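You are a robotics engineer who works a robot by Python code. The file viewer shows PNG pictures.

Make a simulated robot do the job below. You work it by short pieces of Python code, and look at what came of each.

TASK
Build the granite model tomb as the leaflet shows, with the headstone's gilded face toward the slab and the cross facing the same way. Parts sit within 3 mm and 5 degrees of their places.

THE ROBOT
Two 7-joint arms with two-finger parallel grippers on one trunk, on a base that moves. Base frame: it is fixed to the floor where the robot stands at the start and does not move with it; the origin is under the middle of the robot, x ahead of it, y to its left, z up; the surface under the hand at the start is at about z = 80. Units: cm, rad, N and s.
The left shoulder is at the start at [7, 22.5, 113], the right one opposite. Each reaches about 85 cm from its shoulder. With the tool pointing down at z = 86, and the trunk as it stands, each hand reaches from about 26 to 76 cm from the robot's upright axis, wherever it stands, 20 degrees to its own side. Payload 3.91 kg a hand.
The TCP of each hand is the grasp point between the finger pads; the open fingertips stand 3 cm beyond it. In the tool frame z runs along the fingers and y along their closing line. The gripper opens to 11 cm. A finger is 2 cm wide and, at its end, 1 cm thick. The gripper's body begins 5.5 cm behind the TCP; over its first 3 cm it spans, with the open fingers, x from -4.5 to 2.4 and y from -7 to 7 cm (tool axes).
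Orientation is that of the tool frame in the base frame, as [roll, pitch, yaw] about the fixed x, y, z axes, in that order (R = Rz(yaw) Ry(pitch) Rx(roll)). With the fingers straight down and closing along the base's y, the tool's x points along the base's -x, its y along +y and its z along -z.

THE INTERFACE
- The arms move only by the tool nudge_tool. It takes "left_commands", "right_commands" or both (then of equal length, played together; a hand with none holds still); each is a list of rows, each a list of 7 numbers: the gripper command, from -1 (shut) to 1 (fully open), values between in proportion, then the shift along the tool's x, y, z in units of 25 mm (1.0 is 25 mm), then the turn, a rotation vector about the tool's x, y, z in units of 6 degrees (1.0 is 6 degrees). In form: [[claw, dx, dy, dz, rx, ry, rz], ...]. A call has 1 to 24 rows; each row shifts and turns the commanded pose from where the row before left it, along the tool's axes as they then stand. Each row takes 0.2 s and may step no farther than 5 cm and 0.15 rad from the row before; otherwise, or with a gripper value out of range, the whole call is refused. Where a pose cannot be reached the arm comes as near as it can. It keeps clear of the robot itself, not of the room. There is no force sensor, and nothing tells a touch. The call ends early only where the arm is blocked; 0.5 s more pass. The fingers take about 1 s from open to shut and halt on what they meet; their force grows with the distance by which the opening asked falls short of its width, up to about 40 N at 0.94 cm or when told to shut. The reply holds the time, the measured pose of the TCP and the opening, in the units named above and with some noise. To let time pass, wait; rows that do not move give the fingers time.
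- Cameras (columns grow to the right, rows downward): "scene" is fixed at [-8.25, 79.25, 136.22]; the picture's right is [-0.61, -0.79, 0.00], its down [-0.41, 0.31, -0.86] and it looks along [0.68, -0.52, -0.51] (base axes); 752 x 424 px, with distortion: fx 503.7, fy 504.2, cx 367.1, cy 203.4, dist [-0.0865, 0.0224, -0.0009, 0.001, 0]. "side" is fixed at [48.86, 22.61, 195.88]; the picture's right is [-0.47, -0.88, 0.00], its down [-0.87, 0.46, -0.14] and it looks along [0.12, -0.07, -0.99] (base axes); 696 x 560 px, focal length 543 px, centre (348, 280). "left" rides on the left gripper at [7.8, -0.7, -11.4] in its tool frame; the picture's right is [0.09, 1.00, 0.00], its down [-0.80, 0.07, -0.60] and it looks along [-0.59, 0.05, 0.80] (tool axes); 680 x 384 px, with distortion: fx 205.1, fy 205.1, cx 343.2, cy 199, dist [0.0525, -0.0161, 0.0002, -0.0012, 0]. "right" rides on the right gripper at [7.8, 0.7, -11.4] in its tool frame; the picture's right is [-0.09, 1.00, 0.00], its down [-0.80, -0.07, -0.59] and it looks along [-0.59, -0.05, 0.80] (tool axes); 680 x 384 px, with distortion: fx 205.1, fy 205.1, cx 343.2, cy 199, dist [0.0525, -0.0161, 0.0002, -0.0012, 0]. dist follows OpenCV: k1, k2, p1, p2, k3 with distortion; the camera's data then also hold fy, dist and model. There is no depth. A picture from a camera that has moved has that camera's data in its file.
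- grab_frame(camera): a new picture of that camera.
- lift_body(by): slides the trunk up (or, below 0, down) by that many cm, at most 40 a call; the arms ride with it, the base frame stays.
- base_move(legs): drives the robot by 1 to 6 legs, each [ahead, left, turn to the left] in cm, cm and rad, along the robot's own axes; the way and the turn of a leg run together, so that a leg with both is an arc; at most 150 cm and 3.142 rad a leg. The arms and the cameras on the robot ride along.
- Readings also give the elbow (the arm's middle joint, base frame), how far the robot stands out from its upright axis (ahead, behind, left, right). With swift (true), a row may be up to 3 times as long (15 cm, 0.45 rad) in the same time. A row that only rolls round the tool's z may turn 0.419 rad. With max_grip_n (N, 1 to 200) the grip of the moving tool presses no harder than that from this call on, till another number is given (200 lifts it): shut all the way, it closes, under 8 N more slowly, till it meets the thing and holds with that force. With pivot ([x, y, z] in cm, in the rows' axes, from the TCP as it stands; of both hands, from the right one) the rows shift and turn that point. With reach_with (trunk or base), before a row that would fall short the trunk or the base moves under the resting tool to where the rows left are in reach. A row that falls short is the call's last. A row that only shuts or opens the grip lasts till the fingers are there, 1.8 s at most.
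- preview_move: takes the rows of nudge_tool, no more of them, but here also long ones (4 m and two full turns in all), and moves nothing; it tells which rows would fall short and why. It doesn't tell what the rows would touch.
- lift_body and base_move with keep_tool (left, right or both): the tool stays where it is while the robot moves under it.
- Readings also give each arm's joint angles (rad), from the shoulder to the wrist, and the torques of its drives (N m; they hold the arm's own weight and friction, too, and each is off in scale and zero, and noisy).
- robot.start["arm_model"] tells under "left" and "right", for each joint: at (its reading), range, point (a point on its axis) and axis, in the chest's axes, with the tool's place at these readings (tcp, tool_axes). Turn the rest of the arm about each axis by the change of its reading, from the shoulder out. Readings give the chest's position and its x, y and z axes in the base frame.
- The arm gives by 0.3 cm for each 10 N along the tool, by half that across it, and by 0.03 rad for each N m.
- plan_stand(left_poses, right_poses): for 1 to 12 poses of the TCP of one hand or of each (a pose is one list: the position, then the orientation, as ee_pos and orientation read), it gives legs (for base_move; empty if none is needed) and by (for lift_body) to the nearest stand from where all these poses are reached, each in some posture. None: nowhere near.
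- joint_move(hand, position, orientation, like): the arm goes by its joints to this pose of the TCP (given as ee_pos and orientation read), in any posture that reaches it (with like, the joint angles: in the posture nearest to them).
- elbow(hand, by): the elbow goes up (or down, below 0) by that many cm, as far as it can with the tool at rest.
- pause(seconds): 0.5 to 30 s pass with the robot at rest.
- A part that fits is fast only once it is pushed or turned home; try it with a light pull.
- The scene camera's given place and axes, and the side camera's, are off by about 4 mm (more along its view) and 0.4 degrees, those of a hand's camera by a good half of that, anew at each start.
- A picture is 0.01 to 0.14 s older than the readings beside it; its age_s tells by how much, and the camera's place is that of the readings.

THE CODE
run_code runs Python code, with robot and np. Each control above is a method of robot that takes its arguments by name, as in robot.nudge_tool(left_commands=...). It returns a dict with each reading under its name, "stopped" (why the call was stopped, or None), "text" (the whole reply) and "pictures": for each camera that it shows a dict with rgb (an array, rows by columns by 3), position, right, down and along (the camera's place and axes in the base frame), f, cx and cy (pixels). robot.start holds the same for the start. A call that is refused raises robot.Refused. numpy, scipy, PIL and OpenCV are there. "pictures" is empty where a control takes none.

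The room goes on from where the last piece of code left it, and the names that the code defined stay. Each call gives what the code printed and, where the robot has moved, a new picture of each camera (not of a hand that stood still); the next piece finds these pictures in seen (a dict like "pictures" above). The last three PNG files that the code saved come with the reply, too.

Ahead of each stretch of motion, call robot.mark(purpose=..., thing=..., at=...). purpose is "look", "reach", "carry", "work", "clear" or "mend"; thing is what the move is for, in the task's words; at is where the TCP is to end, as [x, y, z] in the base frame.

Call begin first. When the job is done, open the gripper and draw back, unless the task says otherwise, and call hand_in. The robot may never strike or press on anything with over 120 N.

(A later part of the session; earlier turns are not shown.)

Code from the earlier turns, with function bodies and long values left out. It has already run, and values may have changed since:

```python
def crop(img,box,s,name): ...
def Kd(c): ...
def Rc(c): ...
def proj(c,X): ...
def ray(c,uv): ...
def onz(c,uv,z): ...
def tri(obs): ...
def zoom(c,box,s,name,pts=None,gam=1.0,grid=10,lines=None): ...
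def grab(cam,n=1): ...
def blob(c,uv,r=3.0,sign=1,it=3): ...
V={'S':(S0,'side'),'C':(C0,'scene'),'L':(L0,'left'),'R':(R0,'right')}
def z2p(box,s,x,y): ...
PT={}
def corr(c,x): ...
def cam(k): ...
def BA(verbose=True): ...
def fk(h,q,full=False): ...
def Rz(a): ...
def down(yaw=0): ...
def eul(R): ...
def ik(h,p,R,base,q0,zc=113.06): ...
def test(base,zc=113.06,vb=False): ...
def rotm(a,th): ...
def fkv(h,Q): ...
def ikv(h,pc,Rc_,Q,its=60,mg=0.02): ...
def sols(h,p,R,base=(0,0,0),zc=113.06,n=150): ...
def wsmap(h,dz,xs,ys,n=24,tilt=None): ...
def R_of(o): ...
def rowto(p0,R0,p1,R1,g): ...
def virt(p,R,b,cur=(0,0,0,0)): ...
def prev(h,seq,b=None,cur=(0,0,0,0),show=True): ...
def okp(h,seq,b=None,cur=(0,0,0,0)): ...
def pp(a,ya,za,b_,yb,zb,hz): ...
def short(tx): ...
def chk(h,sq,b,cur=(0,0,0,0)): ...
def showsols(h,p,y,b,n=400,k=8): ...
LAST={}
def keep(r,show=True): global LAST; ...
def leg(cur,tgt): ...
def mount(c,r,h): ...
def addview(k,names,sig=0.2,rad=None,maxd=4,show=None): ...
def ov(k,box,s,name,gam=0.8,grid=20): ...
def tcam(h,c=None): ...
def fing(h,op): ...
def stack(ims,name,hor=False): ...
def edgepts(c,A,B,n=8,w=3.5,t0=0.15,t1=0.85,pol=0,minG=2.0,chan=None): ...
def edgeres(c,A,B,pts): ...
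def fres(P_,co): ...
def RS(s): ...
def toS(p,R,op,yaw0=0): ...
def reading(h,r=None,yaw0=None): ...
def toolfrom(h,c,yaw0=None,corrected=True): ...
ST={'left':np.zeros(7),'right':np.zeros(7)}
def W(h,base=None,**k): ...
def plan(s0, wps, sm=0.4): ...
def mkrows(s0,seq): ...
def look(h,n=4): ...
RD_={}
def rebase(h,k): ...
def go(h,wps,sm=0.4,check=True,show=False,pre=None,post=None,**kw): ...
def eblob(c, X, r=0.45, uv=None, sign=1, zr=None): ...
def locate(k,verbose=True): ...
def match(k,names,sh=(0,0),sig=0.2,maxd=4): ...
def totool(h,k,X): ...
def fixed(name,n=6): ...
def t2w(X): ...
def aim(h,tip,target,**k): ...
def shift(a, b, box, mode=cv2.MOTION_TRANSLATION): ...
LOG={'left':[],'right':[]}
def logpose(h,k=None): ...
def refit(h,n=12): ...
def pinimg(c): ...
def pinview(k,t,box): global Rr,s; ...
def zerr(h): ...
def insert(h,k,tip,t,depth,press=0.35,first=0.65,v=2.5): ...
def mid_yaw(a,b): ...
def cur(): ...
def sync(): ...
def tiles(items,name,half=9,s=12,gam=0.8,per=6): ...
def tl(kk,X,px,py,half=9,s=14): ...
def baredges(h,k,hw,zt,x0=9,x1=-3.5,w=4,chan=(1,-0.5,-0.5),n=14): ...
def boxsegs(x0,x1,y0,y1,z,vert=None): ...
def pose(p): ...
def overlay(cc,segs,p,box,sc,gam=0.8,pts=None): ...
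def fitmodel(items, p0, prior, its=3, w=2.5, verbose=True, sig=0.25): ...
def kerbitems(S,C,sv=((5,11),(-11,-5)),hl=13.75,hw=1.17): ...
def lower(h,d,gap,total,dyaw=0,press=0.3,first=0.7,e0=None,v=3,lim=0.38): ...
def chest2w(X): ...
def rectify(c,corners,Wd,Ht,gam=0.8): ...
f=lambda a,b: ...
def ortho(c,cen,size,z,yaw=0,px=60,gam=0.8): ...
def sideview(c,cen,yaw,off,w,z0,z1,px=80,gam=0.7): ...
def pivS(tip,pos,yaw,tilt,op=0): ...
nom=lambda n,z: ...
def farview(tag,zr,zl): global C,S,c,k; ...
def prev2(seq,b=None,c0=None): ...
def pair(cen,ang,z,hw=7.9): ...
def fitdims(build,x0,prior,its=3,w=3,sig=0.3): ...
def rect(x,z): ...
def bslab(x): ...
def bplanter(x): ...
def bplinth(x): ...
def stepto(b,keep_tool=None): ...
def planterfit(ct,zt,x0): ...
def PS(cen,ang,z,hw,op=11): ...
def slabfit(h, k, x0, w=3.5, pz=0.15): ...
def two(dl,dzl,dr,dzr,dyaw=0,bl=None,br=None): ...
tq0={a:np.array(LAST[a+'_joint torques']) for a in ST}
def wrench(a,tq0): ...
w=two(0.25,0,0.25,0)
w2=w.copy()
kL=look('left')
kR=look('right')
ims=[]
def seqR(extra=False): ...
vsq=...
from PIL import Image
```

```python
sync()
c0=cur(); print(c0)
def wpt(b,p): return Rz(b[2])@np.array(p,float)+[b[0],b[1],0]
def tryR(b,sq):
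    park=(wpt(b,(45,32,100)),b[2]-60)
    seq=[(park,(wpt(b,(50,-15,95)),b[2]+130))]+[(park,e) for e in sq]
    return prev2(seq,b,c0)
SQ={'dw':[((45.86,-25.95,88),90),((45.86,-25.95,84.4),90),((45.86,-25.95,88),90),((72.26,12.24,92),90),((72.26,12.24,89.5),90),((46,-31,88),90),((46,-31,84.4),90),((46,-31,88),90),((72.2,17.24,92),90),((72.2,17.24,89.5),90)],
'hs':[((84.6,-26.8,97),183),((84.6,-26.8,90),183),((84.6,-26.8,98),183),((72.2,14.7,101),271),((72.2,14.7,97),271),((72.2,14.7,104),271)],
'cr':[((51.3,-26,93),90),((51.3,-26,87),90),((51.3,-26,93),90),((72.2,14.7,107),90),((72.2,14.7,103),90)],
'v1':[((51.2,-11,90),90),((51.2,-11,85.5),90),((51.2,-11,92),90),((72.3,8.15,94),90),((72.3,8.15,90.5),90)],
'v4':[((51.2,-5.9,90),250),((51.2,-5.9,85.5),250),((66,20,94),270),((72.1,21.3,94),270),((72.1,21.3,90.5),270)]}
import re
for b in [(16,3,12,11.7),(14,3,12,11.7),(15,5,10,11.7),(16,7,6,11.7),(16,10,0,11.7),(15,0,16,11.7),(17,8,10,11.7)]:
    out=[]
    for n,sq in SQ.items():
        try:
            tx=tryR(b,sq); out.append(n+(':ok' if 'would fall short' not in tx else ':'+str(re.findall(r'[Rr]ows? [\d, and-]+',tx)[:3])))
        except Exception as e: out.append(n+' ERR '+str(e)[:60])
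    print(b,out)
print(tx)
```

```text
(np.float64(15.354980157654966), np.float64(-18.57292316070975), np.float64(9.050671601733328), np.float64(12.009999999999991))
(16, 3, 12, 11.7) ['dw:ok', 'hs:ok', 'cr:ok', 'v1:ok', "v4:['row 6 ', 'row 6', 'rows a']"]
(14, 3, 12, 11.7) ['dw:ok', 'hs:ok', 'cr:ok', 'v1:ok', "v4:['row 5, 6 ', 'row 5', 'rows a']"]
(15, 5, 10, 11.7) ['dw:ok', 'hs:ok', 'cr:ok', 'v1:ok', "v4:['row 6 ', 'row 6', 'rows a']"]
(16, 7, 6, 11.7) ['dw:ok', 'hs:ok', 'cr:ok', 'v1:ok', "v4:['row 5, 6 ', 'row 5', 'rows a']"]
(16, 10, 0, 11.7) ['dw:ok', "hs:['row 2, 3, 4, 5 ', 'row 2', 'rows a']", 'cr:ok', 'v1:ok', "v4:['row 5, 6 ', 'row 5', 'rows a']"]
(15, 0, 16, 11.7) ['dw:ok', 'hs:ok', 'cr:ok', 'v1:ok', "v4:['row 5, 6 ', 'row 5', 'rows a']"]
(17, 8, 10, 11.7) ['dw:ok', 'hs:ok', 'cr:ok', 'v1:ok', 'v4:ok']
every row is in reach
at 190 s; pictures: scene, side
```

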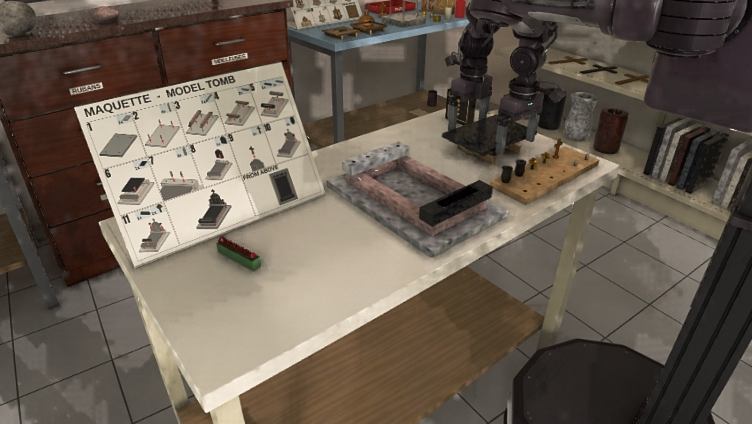

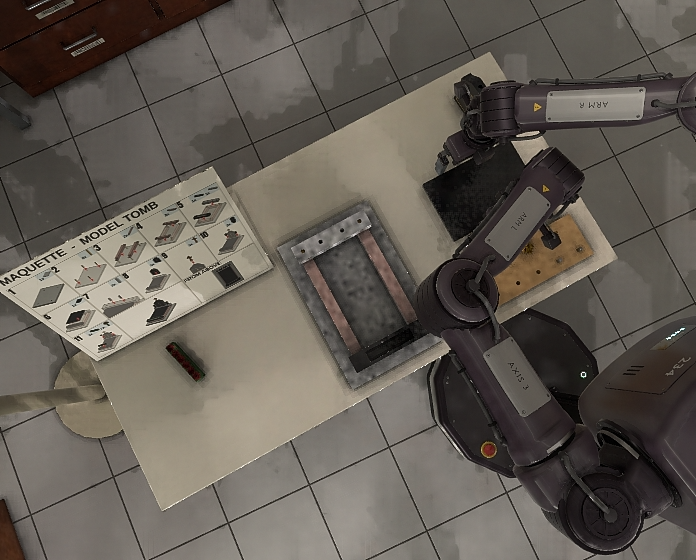

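```python
SQ['f4']=[((51.4,-21,89),270),((51.4,-21,85.5),270),((66,20,98),270),((72.1,21.3,97),270),((72.1,21.3,94),270)]
for b in [(16,8,11,11.7),(17,7,12,11.7),(17,9,10,11.7),(17,9,12,11.7),(16,9,10,11.7),(17,7,10,11.7),(17,8,13,11.7),(16,7,13,11.7)]:
    out=[]
    for n,sq in SQ.items():
        try:
            tx=tryR(b,sq); out.append(n+(':ok' if 'would fall short' not in tx else ':'+str(re.findall(r'[Rr]ows? [\d, and-]+',tx)[:1])))
        except Exception as e: out.append(n+' ERR '+str(e)[:60])
    print(b,out)
b=(17,8,10,11.7)
print(tryR(b,SQ['v4']+SQ['dw'][:3]))
```

```text
(16, 8, 11, 11.7) ['dw:ok', 'hs:ok', "cr:['row 5, 6 ']", 'v1:ok', 'v4:ok', 'f4:ok']
(17, 7, 12, 11.7) ['dw:ok', 'hs:ok', "cr:['row 5, 6 ']", 'v1:ok', 'v4:ok', 'f4:ok']
(17, 9, 10, 11.7) ['dw:ok', 'hs:ok', "cr:['row 5, 6 ']", 'v1:ok', 'v4:ok', 'f4:ok']
(17, 9, 12, 11.7) ['dw:ok', 'hs:ok', "cr:['row 5, 6 ']", 'v1:ok', 'v4:ok', 'f4:ok']
(16, 9, 10, 11.7) ['dw:ok', 'hs:ok', 'cr:ok', 'v1:ok', 'v4:ok', 'f4:ok']
(17, 7, 10, 11.7) ['dw:ok', 'hs:ok', 'cr:ok', 'v1:ok', 'v4:ok', 'f4:ok']
(17, 8, 13, 11.7) ['dw:ok', 'hs:ok', "cr:['row 5, 6 ']", 'v1:ok', 'v4:ok', 'f4:ok']
(16, 7, 13, 11.7) ['dw:ok', 'hs:ok', "cr:['row 5, 6 ']", 'v1:ok', 'v4:ok', 'f4:ok']
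every row is in reach
at 190 s; pictures: scene, side
```

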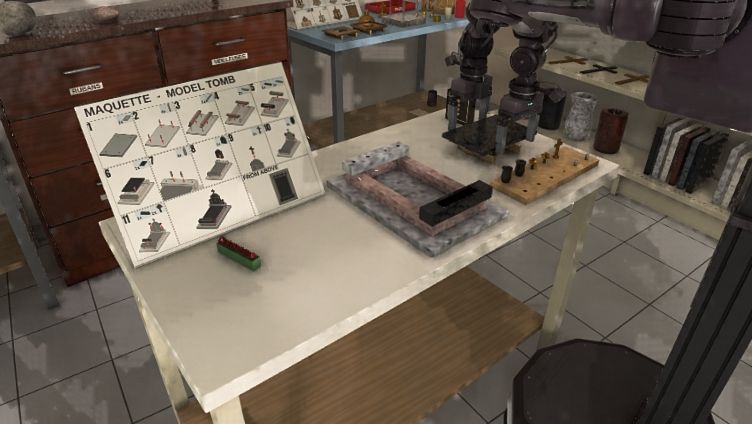

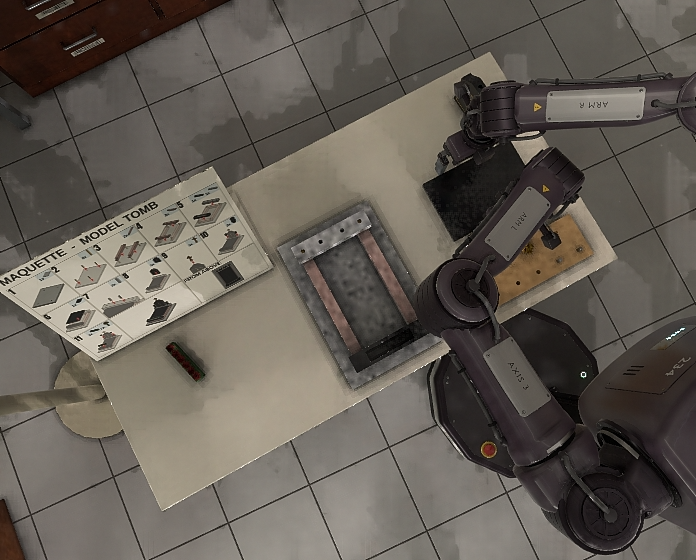

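```python
print(tryR((16,8,11,11.7),SQ['cr']))
print(tryR((16,8,11,11.7),[((51.3,-26,93),180),((51.3,-26,87),180),((51.3,-26,93),180),((72.2,14.7,107),180),((72.2,14.7,103),180)]))
print(tryR((16,8,11,11.7),[((51.3,-26,93),270),((51.3,-26,87),270),((51.3,-26,93),270),((72.2,14.7,107),270),((72.2,14.7,103),270)]))
D=(16.3,8,10.3)
# slab carry: lift, turn, in stand C
tgt=np.array([59.61,14.66,92]); pC,_=virt(tgt,np.eye(3),(*D,12),c0); print('slab centre in stand C before the drive',pC, 'turn',0.72-90-(D[2]-c0[2]))
cen0=(ST['left'][:3]+ST['right'][:3])/2; print(cen0)
a1=0.72-90-(D[2]-c0[2])
seq=[pair(cen0,0.75,92,7.9)]+[pair(cen0+(pC-cen0)*t,0.75+(a1-0.75)*t,92,7.9) for t in np.linspace(0,1,10)[1:]]+[pair(pC,a1,87.3,7.9),pair(pC,a1,87.3,10),pair(pC,a1,93,10)]
print(prev2(seq))
```

```text
right hand would fall short: row 5, 6 (row 5: joint 5 at its end (1 is at the shoulder); short by 42.4 cm and 0.0 rad; another posture of the arm reaches the last pose; with reach_with the robot looks for a place from which the rows are in reach)
right hand would fall short: row 5, 6 (row 5: joint 5 at its end (1 is at the shoulder); short by 42.4 cm and 0.0 rad; another posture of the arm reaches the last pose; with reach_with the robot looks for a place from which the rows are in reach)
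every row is in reach
slab centre in stand C before the drive [ 58.8   -12.859  92.01 ] turn -90.52932839826667
[ 66.646 -18.261  87.34 ]
every row is in reach
at 190 s; pictures: scene, side
```

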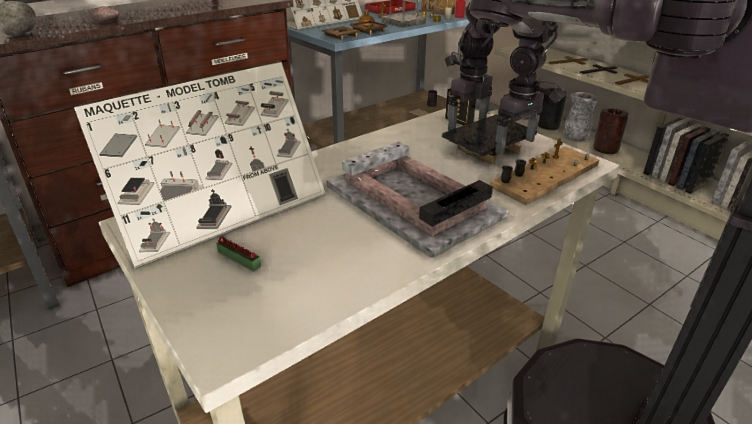

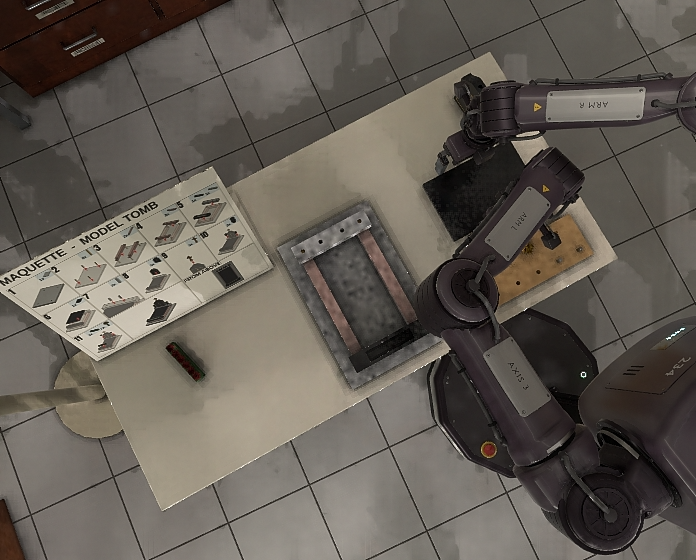

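```python
def rigid(S,cen,dang,d=(0,0,0),sq=0):
    # S: dict of states; turn about cen by dang, shift by d, squeeze by sq more
    out=[]; u=S['right'][:3]-S['left'][:3]; u[2]=0; u/=np.linalg.norm(u); G=Rz(dang)
    for a,sg in(('left',1),('right',-1)):
        s=S[a].copy(); s[:3]=G@(s[:3]+sg*sq*u-cen)+cen+np.array(d); s[3]+=dang; s[4:6]=G[:2,:2]@s[4:6]; out.append(s)
    return np.concatenate(out)
robot.mark(purpose='carry',thing='slab',at=[59.6,14.7,87.3])
S0={a:ST[a].copy() for a in ST}
r=go('both',[(rigid(S0,cen0,0,(0,0,0.5),0.17),1.5),(rigid(S0,cen0,0,(0,0,4.9),0.17),4.5)])
ims=[]
for a in('left','right'):
    k=look(a); x,im=slabfit(a,k,(-1.2,0,2.25)); ims.append(im); print(a,k,wrench(a,tq0[a]),toolfrom(a,cam(k)).round(2))
stack(ims,'a.png')
```

```text
left rows 9 t 192.0 cmd [ 59.82 -18.32  92.3    0.75   0.    -1.2   11.  ] read-cmd [-1.24 -0.02 -0.58 -0.49  0.26  2.18 -0.14] q [ 1.61 -0.01 -1.84  1.45 -1.32  0.08  2.88] tq [27.21, 6.71, 10.49, -10.3, 1.8, -5.8, -0.08]
right rows 9 t 192.0 cmd [ 73.47 -18.2   92.18 180.75   0.     1.2   11.  ] read-cmd [ 1.   -0.19 -0.16 -0.41 -0.03 -2.29  0.01] q [ 1.75  0.18 -2.16  1.16 -1.11  0.36 -0.4 ] tq [12.53, -4.1, 7.71, 5.94, -3.12, 5.18, -0.09]
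fit [-1.202  0.085  2.206 -0.147  0.024] sd [0.01 0.04 0.01 0.19 0.29]
   ['10:-0.1', '4:0.2', '4:0.1', '3:0.2', '4:-0.1', '4:-0.1', '3:-0.1']
left L61 [-29.7  -0.7  -6.6] [ 58.58 -18.34  91.81   0.3    0.31   1.03  10.86]
fit [-1.187 -0.164  2.243  0.054  0.022] sd [0.01 0.05 0.01 0.19 0.29]
   ['10:-0.1', '4:0.1', '4:0.1', '3:0.1', '4:-0.0', '4:-0.1', '3:-0.1']
right R62 [30.3  1.8 -8. ] [ 74.45 -18.42  91.9  180.45   0.    -1.15  11.01]
at 192 s; pictures: scene, right, left, side, a.png
```

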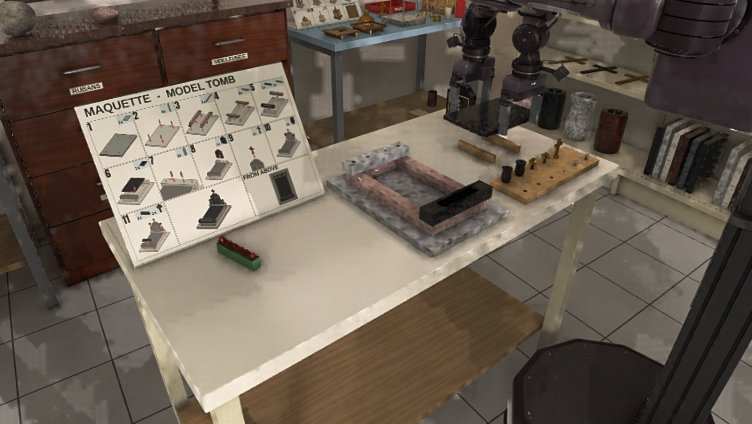

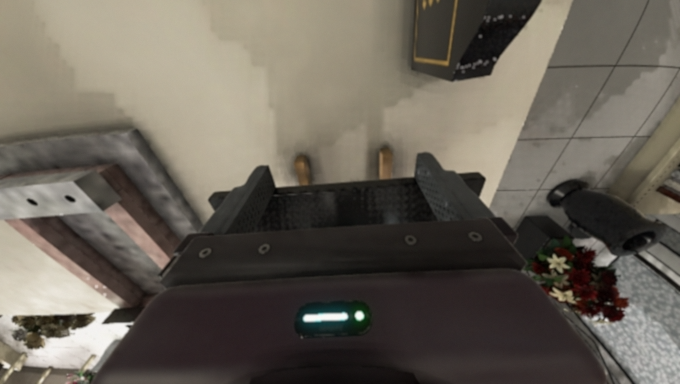

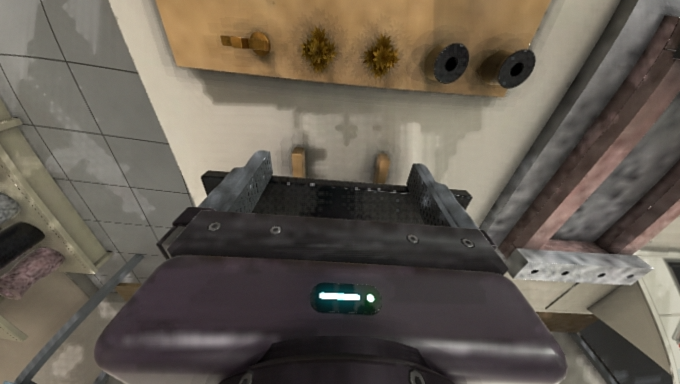

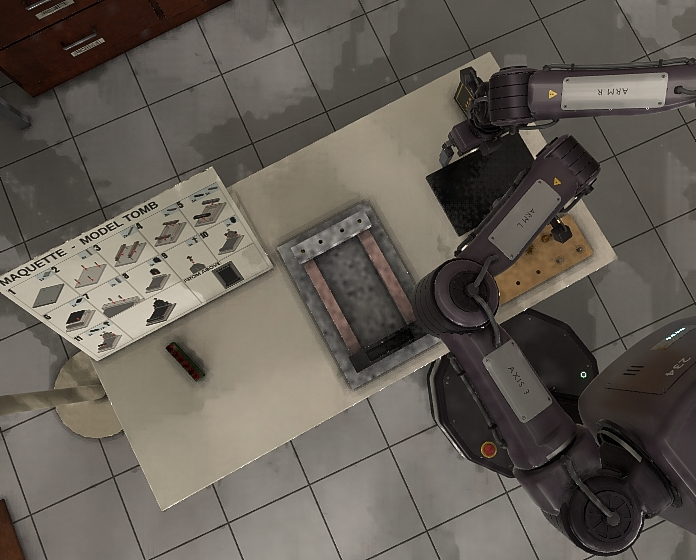

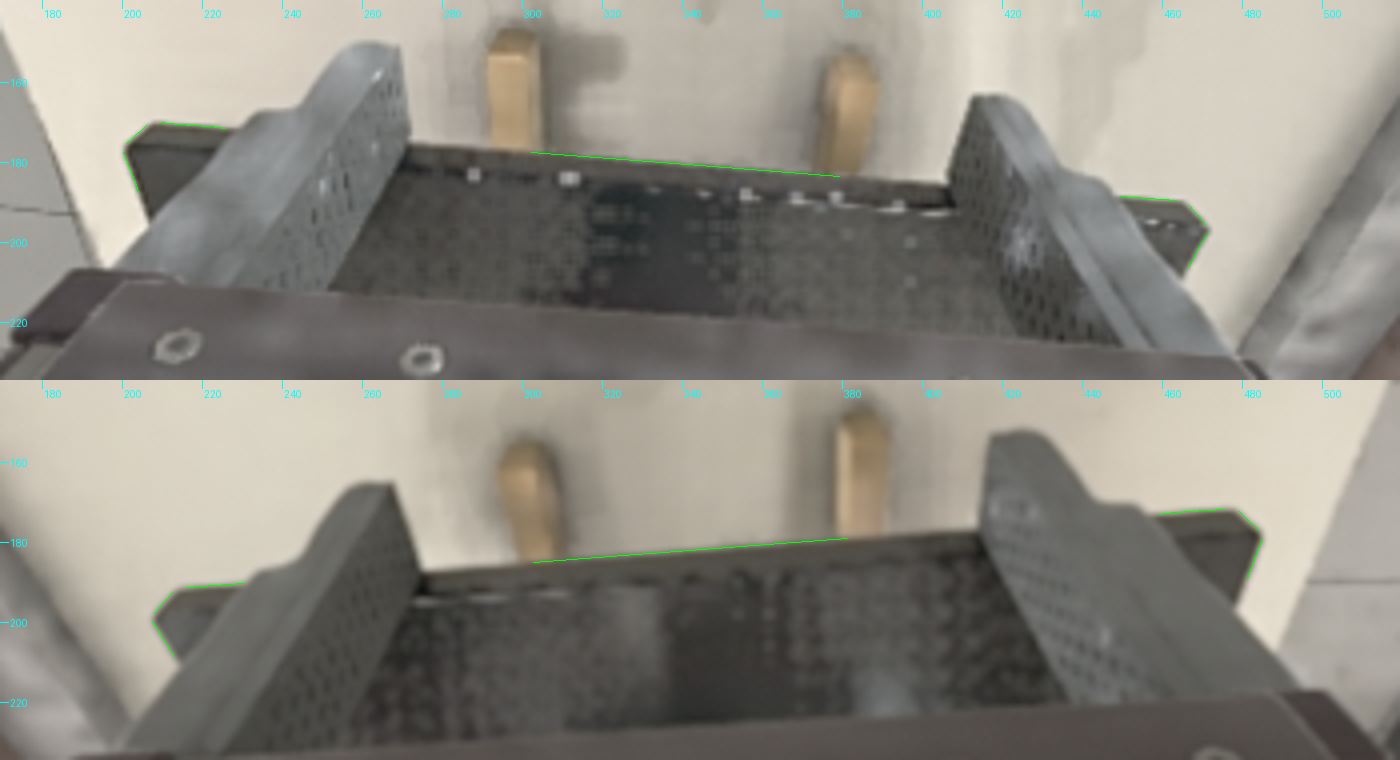

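```python
S0={a:ST[a].copy() for a in ST}; cen0=(ST['left'][:3]+ST['right'][:3])/2; c0=cur()
pC,_=virt(np.array([59.61,14.66,92]),np.eye(3),(*D,c0[3]),c0); dd=np.r_[(pC-cen0)[:2],0.1]; da=(0.72-90-(D[2]-c0[2]))-0.4
print(dd,da)
r=go('both',[(rigid(S0,cen0,da*t,dd*t),4) for t in np.linspace(0,1,25)[1:]],sm=0.8)
ims=[]
for a in('left','right'):
    k=look(a); x,im=slabfit(a,k,(-1.2,0,2.25)); ims.append(im); print(a,k,toolfrom(a,cam(k)).round(2))
stack(ims,'a.png'); print(cur(),LAST['stands out'])
```

```text
[-7.856  5.412  0.1  ] -90.92932839826668
left rows 33 t 199.3 cmd [ 58.84  -6.02  92.4  -90.18  -1.2    0.02  11.  ] read-cmd [-0.16  1.17 -0.5   0.13  2.06  0.07 -0.14] q [ 1.85  0.3  -2.14  1.75 -1.06  0.17  1.26] tq [16.19, -5.37, 17.79, 1.11, 6.46, 1.55, 0.21]
right rows 33 t 199.3 cmd [ 58.74 -19.67  92.28  89.82   1.2   -0.02  11.  ] read-cmd [-0.09 -1.27 -0.39  0.16 -1.6   0.11 -0.04] q [ 1.7   0.48 -1.95  1.85 -1.24  0.02  1.52] tq [17.19, -6.07, 17.32, -0.58, 6.54, 0.09, 0.17]
fit [-1.184  0.075  2.246 -0.169 -0.008] sd [0.01 0.04 0.01 0.19 0.29]
   ['10:-0.1', '4:0.1', '4:0.1', '3:0.3', '4:-0.1', '4:-0.1', '3:-0.1']
left L63 [ 58.58  -4.95  91.83 -89.93   0.82   0.14  10.86]
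fit [-1.213 -0.165  2.47   0.109  0.03 ] sd [0.01 0.04 0.01 0.19 0.29]
   ['10:-0.1', '4:0.1', '4:0.1', '3:0.1', '4:0.0', '4:0.0', '3:0.0']
right R64 [ 58.46 -20.89  91.86  90.15  -0.56   0.27  10.96]
(np.float64(15.034980157654966), np.float64(-18.522923160709748), np.float64(9.050671601733328), np.float64(12.120000000000005)) [52.4, 26.5, 36.8, 41.8]
at 199 s; pictures: scene, right, left, side, a.png
```

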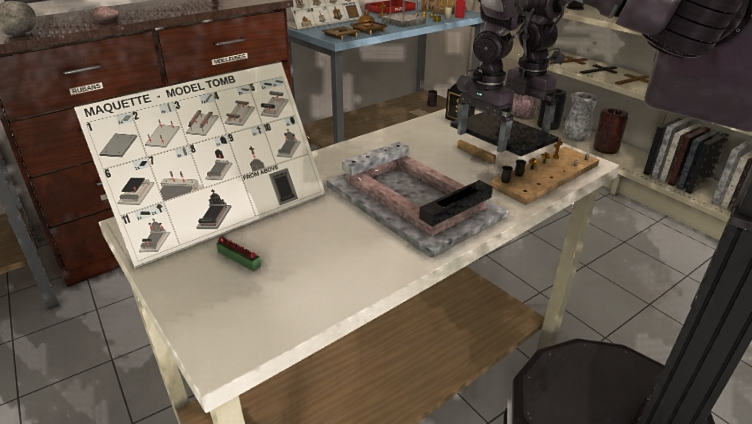

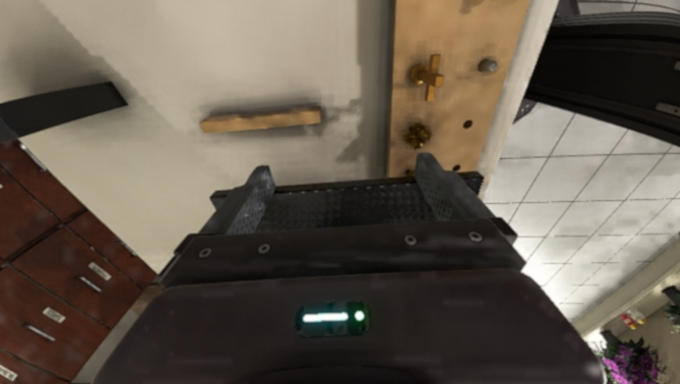

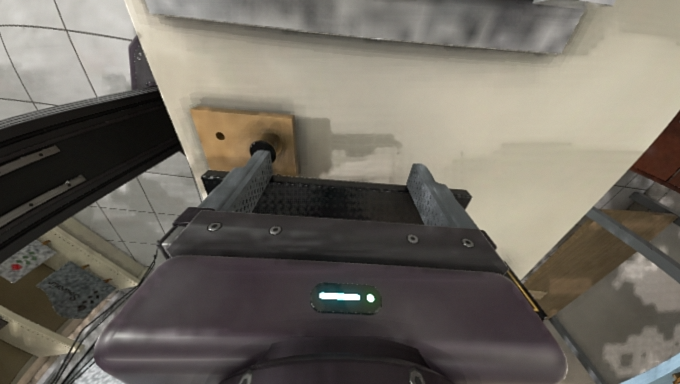

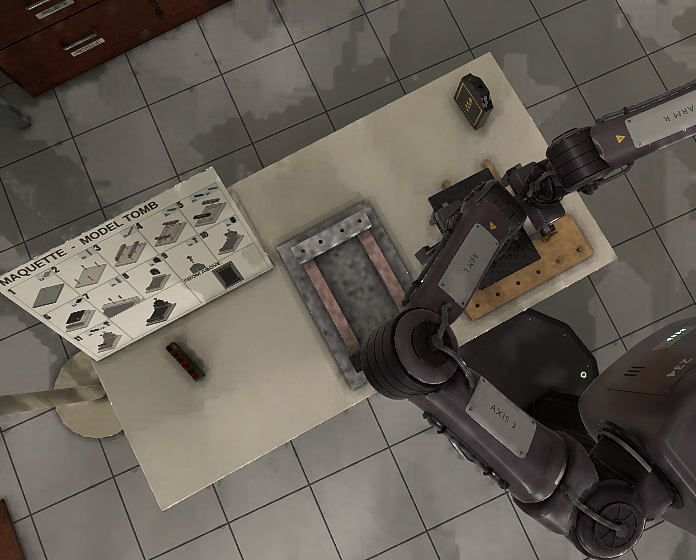

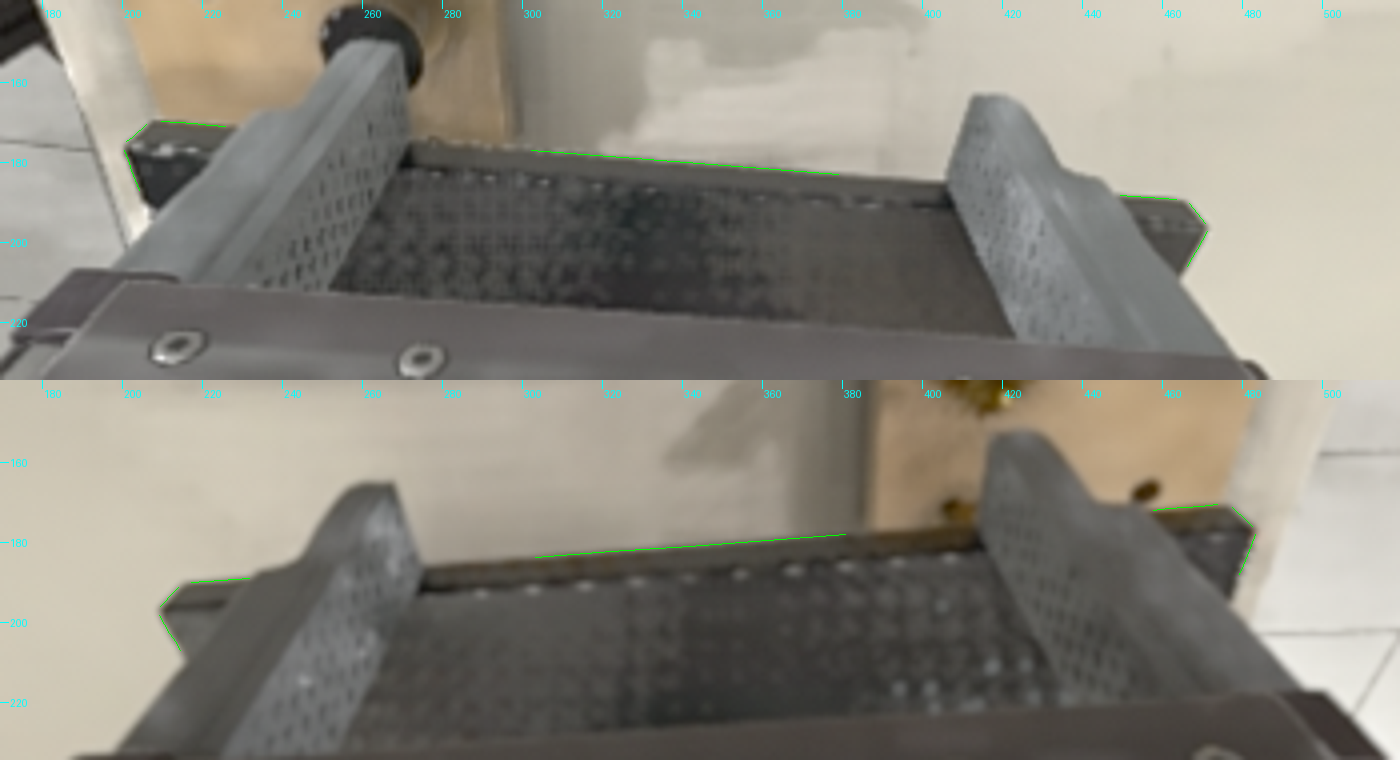

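```python
sync(); cen0=(ST['left'][:3]+ST['right'][:3])/2
tg=np.array([59.61,14.66,92])
seq=[pair(cen0+(tg-cen0)*t,-89.3,91,7.9) for t in np.linspace(0,1,15)[1:]]+[pair(tg,-89.3,87.3,7.9)]
print(prev2(seq)); print([np.round(e[1][0],1) for e in seq])
print(robot.start['arm_model']['right']['range'])
for a in('left','right'):
    for row in ([1,40,0,0,0,0,0],[1,0,40,0,0,0,0],[1,0,-40,0,0,0,0],[1,0,0,40,0,0,0]):
        print(a,row,robot.preview_move(**{a+'_commands':[row]})['text'][:200])
print(LAST['text'])
```

```text
right hand would fall short: row 13, 14 (row 13: the arm would meet the robot's body; short by 1.3 cm and 0.0 rad; no clear posture reaches the last pose from here; it does with the base 14.1 cm ahead and 14.1 to the left; with reach_with the robot looks for a place from which the rows are in reach)
[array([ 58.9, -18.8,  91. ]), array([ 59. , -16.8,  91. ]), array([ 59.1, -14.9,  91. ]), array([ 59.1, -12.9,  91. ]), array([ 59.2, -10.9,  91. ]), array([59.2, -9. , 91. ]), array([59.3, -7. , 91. ]), array([59.4, -5. , 91. ]), array([59.4, -3.1, 91. ]), array([59.5, -1.1, 91. ]), array([59.5,  0.9, 91. ]), array([59.6,  2.8, 91. ]), array([59.6,  4.8, 91. ]), array([59.7,  6.8, 91. ]), array([59.7,  6.8, 87.3])]
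[[-1.15192, 2.96706], [-0.40143, 2.56563], [-2.56563, 2.56563], [0.03491, 2.51327], [-1.46608, 1.46608], [-2.00713, 2.00713], [-3.00197, 3.00197]]
left [1, 40, 0, 0, 0, 0, 0] left hand would fall short: row 1 (row 1: joint 3 at its end (1 is at the shoulder); short by 44.5 cm and 0.0 rad; no clear posture reaches the last pose from here; it does with the base 31.8 cm ahead
left [1, 0, 40, 0, 0, 0, 0] left hand would fall short: row 1 (row 1: joint 3 at its end (1 is at the shoulder); short by 80.6 cm and 0.0 rad; no clear posture reaches the last pose from here; with reach_with the robot looks for
left [1, 0, -40, 0, 0, 0, 0] left hand would fall short: row 1 (row 1: joint 4, 5 at its end (1 is at the shoulder); short by 75.1 cm and 0.0 rad; no clear posture reaches the last pose from here; it does with the base -7.1 cm ah
left [1, 0, 0, 40, 0, 0, 0] left hand would fall short: row 1 (row 1: the arm is stretched; short by 64.8 cm and 0.0 rad; the last pose is in reach with the trunk moved by -70.0 cm; with reach_with the robot looks for a place fr
right [1, 40, 0, 0, 0, 0, 0] right hand would fall short: row 1 (row 1: joint 3, 4 at its end (1 is at the shoulder); short by 26.7 cm and 0.0 rad; no clear posture reaches the last pose from here; it does with the base 0.0 cm ah
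right [1, 0, 40, 0, 0, 0, 0] right hand would fall short: row 1 (row 1: the arm would meet the robot's body; short by 75.6 cm and 0.0 rad; no clear posture reaches the last pose from here; it does with the base -14.1 cm ahead and
right [1, 0, -40, 0, 0, 0, 0] right hand would fall short: row 1 (row 1: joint 3 at its end (1 is at the shoulder); short by 76.0 cm and 0.0 rad; no clear posture reaches the last pose from here; with reach_with the robot looks fo
right [1, 0, 0, 40, 0, 0, 0] right hand would fall short: row 1 (row 1: joint 3 at its end (1 is at the shoulder); short by 61.4 cm and 0.0 rad; the last pose is in reach with the trunk moved by -70.0 cm; with reach_with the robo
clock: 199.3
left_ee_pos: [58.68, -4.85, 91.9]
left_orientation: [-3.14, -0.015, 1.57]
left_opening: 10.86
left_joint angles: [1.85, 0.298, -2.143, 1.749, -1.061, 0.171, 1.26]
left_joint torques: [16.19, -5.37, 17.79, 1.11, 6.46, 1.55, 0.21]
left_elbow: [45.1, 16.13, 132.19]
right_ee_pos: [58.65, -20.94, 91.89]
right_orientation: [3.14, -0.007, -1.571]
right_opening: 10.96
right_joint angles: [1.698, 0.48, -1.946, 1.854, -1.244, 0.021, 1.515]
right_joint torques: [17.19, -6.07, 17.32, -0.58, 6.54, 0.09, 0.17]
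right_elbow: [54.29, -47.46, 128.14]
left joints allow a turn about the tool's z of: [4.538, -1.92]
right joints allow a turn about the tool's z of: [1.571, -4.712]
trunk travel left (down, up): [-74.5, 19.5]
robot x, y, heading: [14.96, -18.65, 0.158]
stands out: [52.4, 26.5, 36.8, 41.8]
chest position: [15.43, -18.46, 125.18]
chest axes: [[0.9875, 0.1573, -0.0056], [-0.1573, 0.9876, 0.0003], [0.0056, 0.0006, 1.0]]
at 199 s; pictures: scene, side
```

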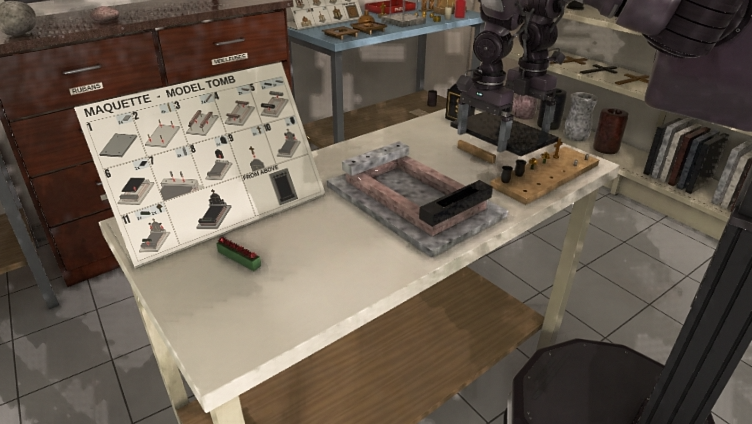

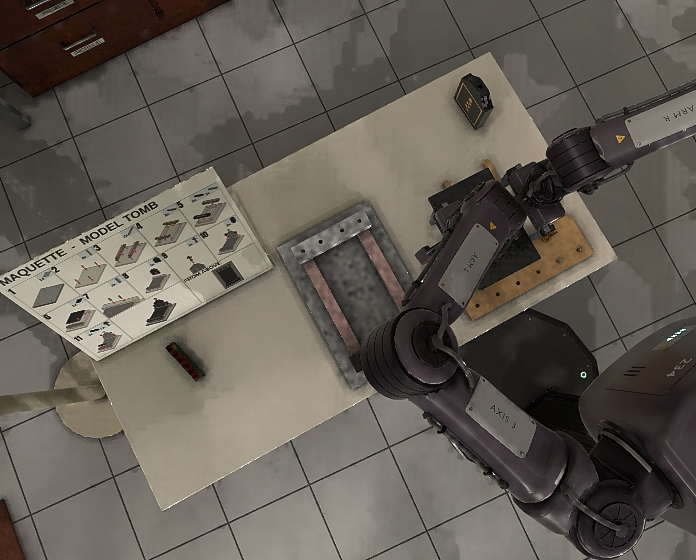

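```python
def shorts():
    out=[]
    for a in('left','right'):
        for row in ([1,40,0,0,0,0,0],[1,0,40,0,0,0,0],[1,0,-40,0,0,0,0],[1,0,0,40,0,0,0]):
            out.append(float(re.findall(r'short by ([\d.]+) cm',robot.preview_move(**{a+'_commands':[row]})['text'])[0]))
    return out
sh0=shorts(); print(sh0)
b0=np.array(LAST['robot x, y, heading']); b0[2]=np.degrees(b0[2]); cA=cur()
sc=np.array([58.68,-12.9,0]); dth=0.62
bt=np.r_[(np.array([59.61,14.66,0])-Rz(dth)@(sc-[b0[0],b0[1],0]))[:2],b0[2]+dth]; print(b0,bt,leg(b0,bt))
pre={a:(reading(a),ST[a].copy()) for a in ST}
robot.mark(purpose='carry',thing='slab',at=[59.6,14.7,87.3])
r=keep(robot.base_move(legs=[leg(b0,bt)]))
print(shorts())
ims=[]
b1=np.array(LAST['robot x, y, heading']); b1[2]=np.degrees(b1[2]); G=Rz(b1[2]-b0[2])
for a in ST:
    s=ST[a].copy(); s[:3]=G@(s[:3]-[b0[0],b0[1],0])+[b1[0],b1[1],0]; s[3]+=b1[2]-b0[2]; s[4:6]=G[:2,:2]@s[4:6]; ST[a]=s; LOG[a]=[]
for a in('left','right'):
    k=look(a); x,im=slabfit(a,k,(-1.2,0,2.35)); ims.append(im); print(a,k,ST[a].round(2),toolfrom(a,cam(k)).round(2))
stack(ims,'a.png'); print(cur())
```

```text
[44.5, 80.6, 75.1, 64.8, 26.7, 75.6, 76.0, 61.4]
[ 14.96  -18.65    9.053] [15.955  8.437  9.673] [5.388221935757663, 26.56469328981756, 0.010821041362364829]
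clock: 201.3
left_ee_pos: [59.18, 22.31, 91.91]
left_orientation: [-3.138, -0.016, 1.583]
left_opening: 10.86
left_joint angles: [1.848, 0.298, -2.143, 1.749, -1.061, 0.171, 1.26]
left_joint torques: [16.5, -5.08, 17.62, 0.22, 6.49, 1.73, 0.15]
left_elbow: [45.58, 43.36, 132.16]
right_ee_pos: [59.57, 6.41, 92.03]
right_orientation: [3.137, -0.008, -1.559]
right_opening: 10.96
right_joint angles: [1.7, 0.482, -1.946, 1.855, -1.246, 0.021, 1.515]
right_joint torques: [16.82, -7.15, 17.54, -1.17, 6.81, 0.15, 0.1]
right_elbow: [55.25, -20.05, 127.87]
trunk travel left (down, up): [-74.7, 19.3]
robot x, y, heading: [15.75, 8.45, 0.172]
stands out: [52.4, 26.5, 36.5, 42.1]
chest position: [16.47, 8.06, 125.15]
chest axes: [[0.9854, 0.1705, -0.005], [-0.1705, 0.9854, 0.0026], [0.0053, -0.0017, 1.0]]
[44.5, 80.6, 74.9, 64.9, 26.7, 75.6, 75.9, 62.2]
fit [-1.158  0.04   2.199 -0.128 -0.017] sd [0.01 0.04 0.01 0.19 0.29]
   ['5:0.3', '3:0.2', '4:-0.0', '2:-0.0', '4:-0.2', '4:-0.1', '3:-0.0']
left L65 [ 59.45  21.69  92.4  -89.37  -1.2    0.    11.  ] [ 59.32  22.43  91.91 -89.21   0.92   0.1   10.86]
fit [-1.17  -0.063  2.384  0.207 -0.002] sd [0.01 0.05 0.01 0.21 0.29]
   ['9:0.3', '4:0.0', '4:-0.0', '3:-0.1', '2:0.3', '4:0.1', '3:0.5']
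right R66 [59.54  8.04 92.28 90.63  1.2  -0.   11.  ] [59.62  6.68 91.78 90.9  -0.54  0.16 10.96]
(np.float64(16.075856437414522), np.float64(7.9918028441030815), np.float64(9.816477935208823), np.float64(12.090000000000003))
at 202 s; pictures: scene, right, left, side, a.png
```

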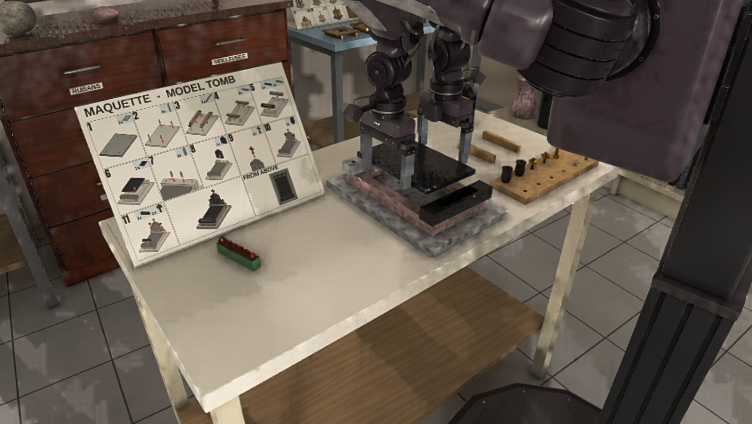

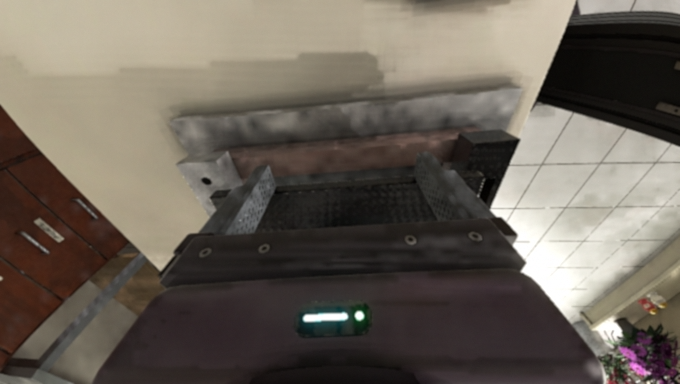

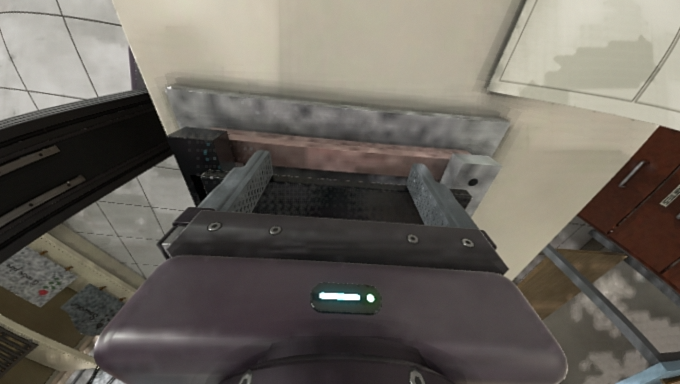

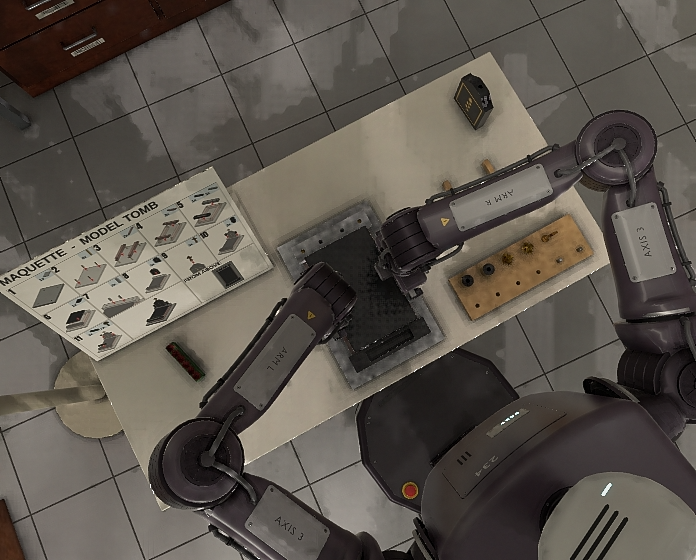

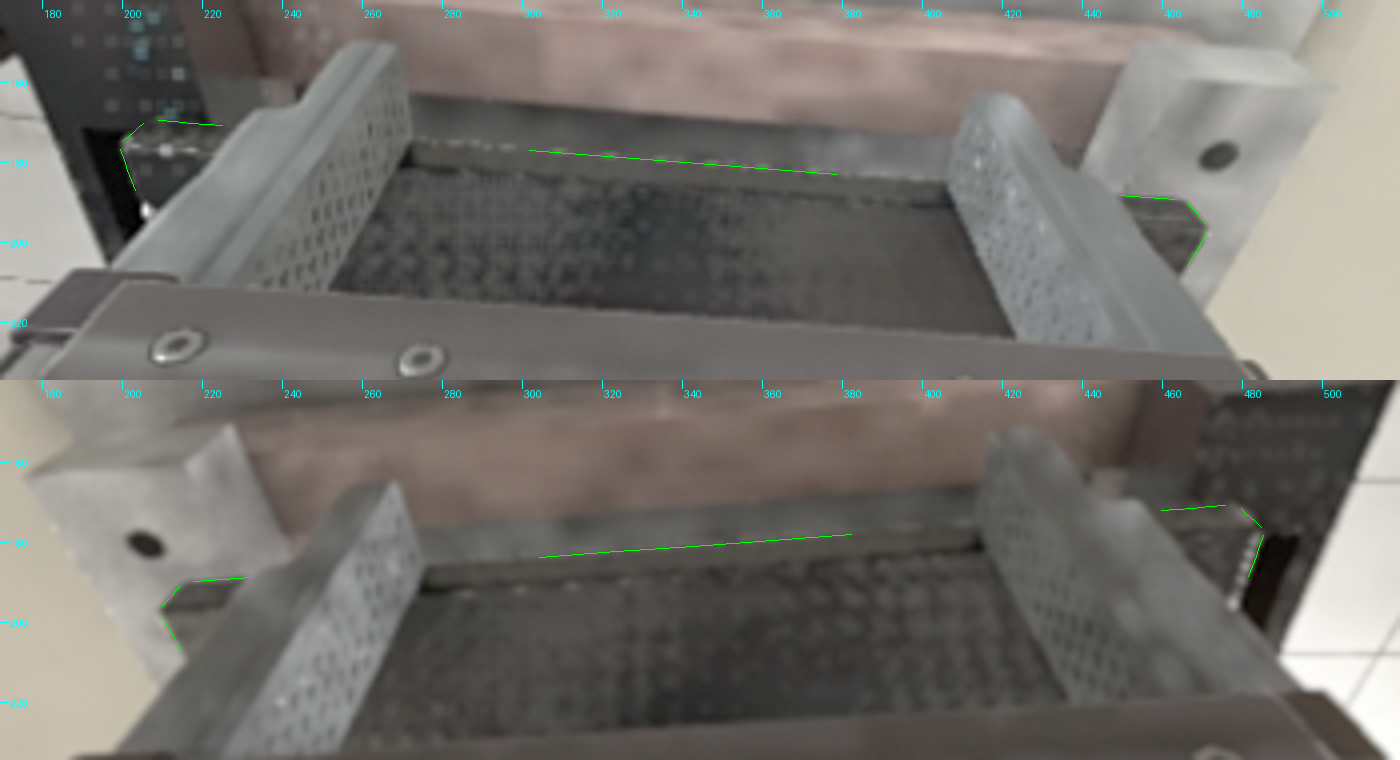

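```python
def bar(cen,yaw,L,Wd,z1,z0):
    a=Rz(yaw)@[1,0,0]; b_=Rz(yaw)@[0,1,0]; o=np.r_[cen[:2],0]
    return lambda i,j,k:o+a*i*L/2+b_*j*Wd/2+[0,0,z0+(z1-z0)*k]
PL=bar((72.225,14.743),90.88,17,3.6,86.29,84.08); PN=bar((47.02,14.53),90.8,17,3.6,86.67,84.08)
def endsegs(sg):
    sg=float(sg); S_=[]
    for B_,inner in((PL,1),(PN,-1)):
        S_+=[(B_(sg,-1,1),B_(sg,1,1)),(B_(sg,-inner,1),B_(sg*0.6,-inner,1)),(B_(sg,inner,1),B_(sg*0.78,inner,1)),(B_(sg,inner,0),B_(sg,inner,1)),(B_(sg,-1,0),B_(sg,1,0)),(B_(sg,-inner,0),B_(sg,-inner,1))]
    return S_
ims=[]
for k,sg in(('L65',1),('R66',-1)):
    c=cam(k); ims.append(zoom(c,(150,100,540,215),4,None,gam=0.6,grid=20,lines=[proj(c,np.linspace(A,B,5)) for A,B in endsegs(sg)],pts=proj(c,[PT['q1'],PT['q4']])))
    ims.append(zoom(c,(150,100,540,215),4,None,gam=0.6,grid=20))
stack(ims,'a.png')
```

```text
at 202 s; pictures: a.png
```

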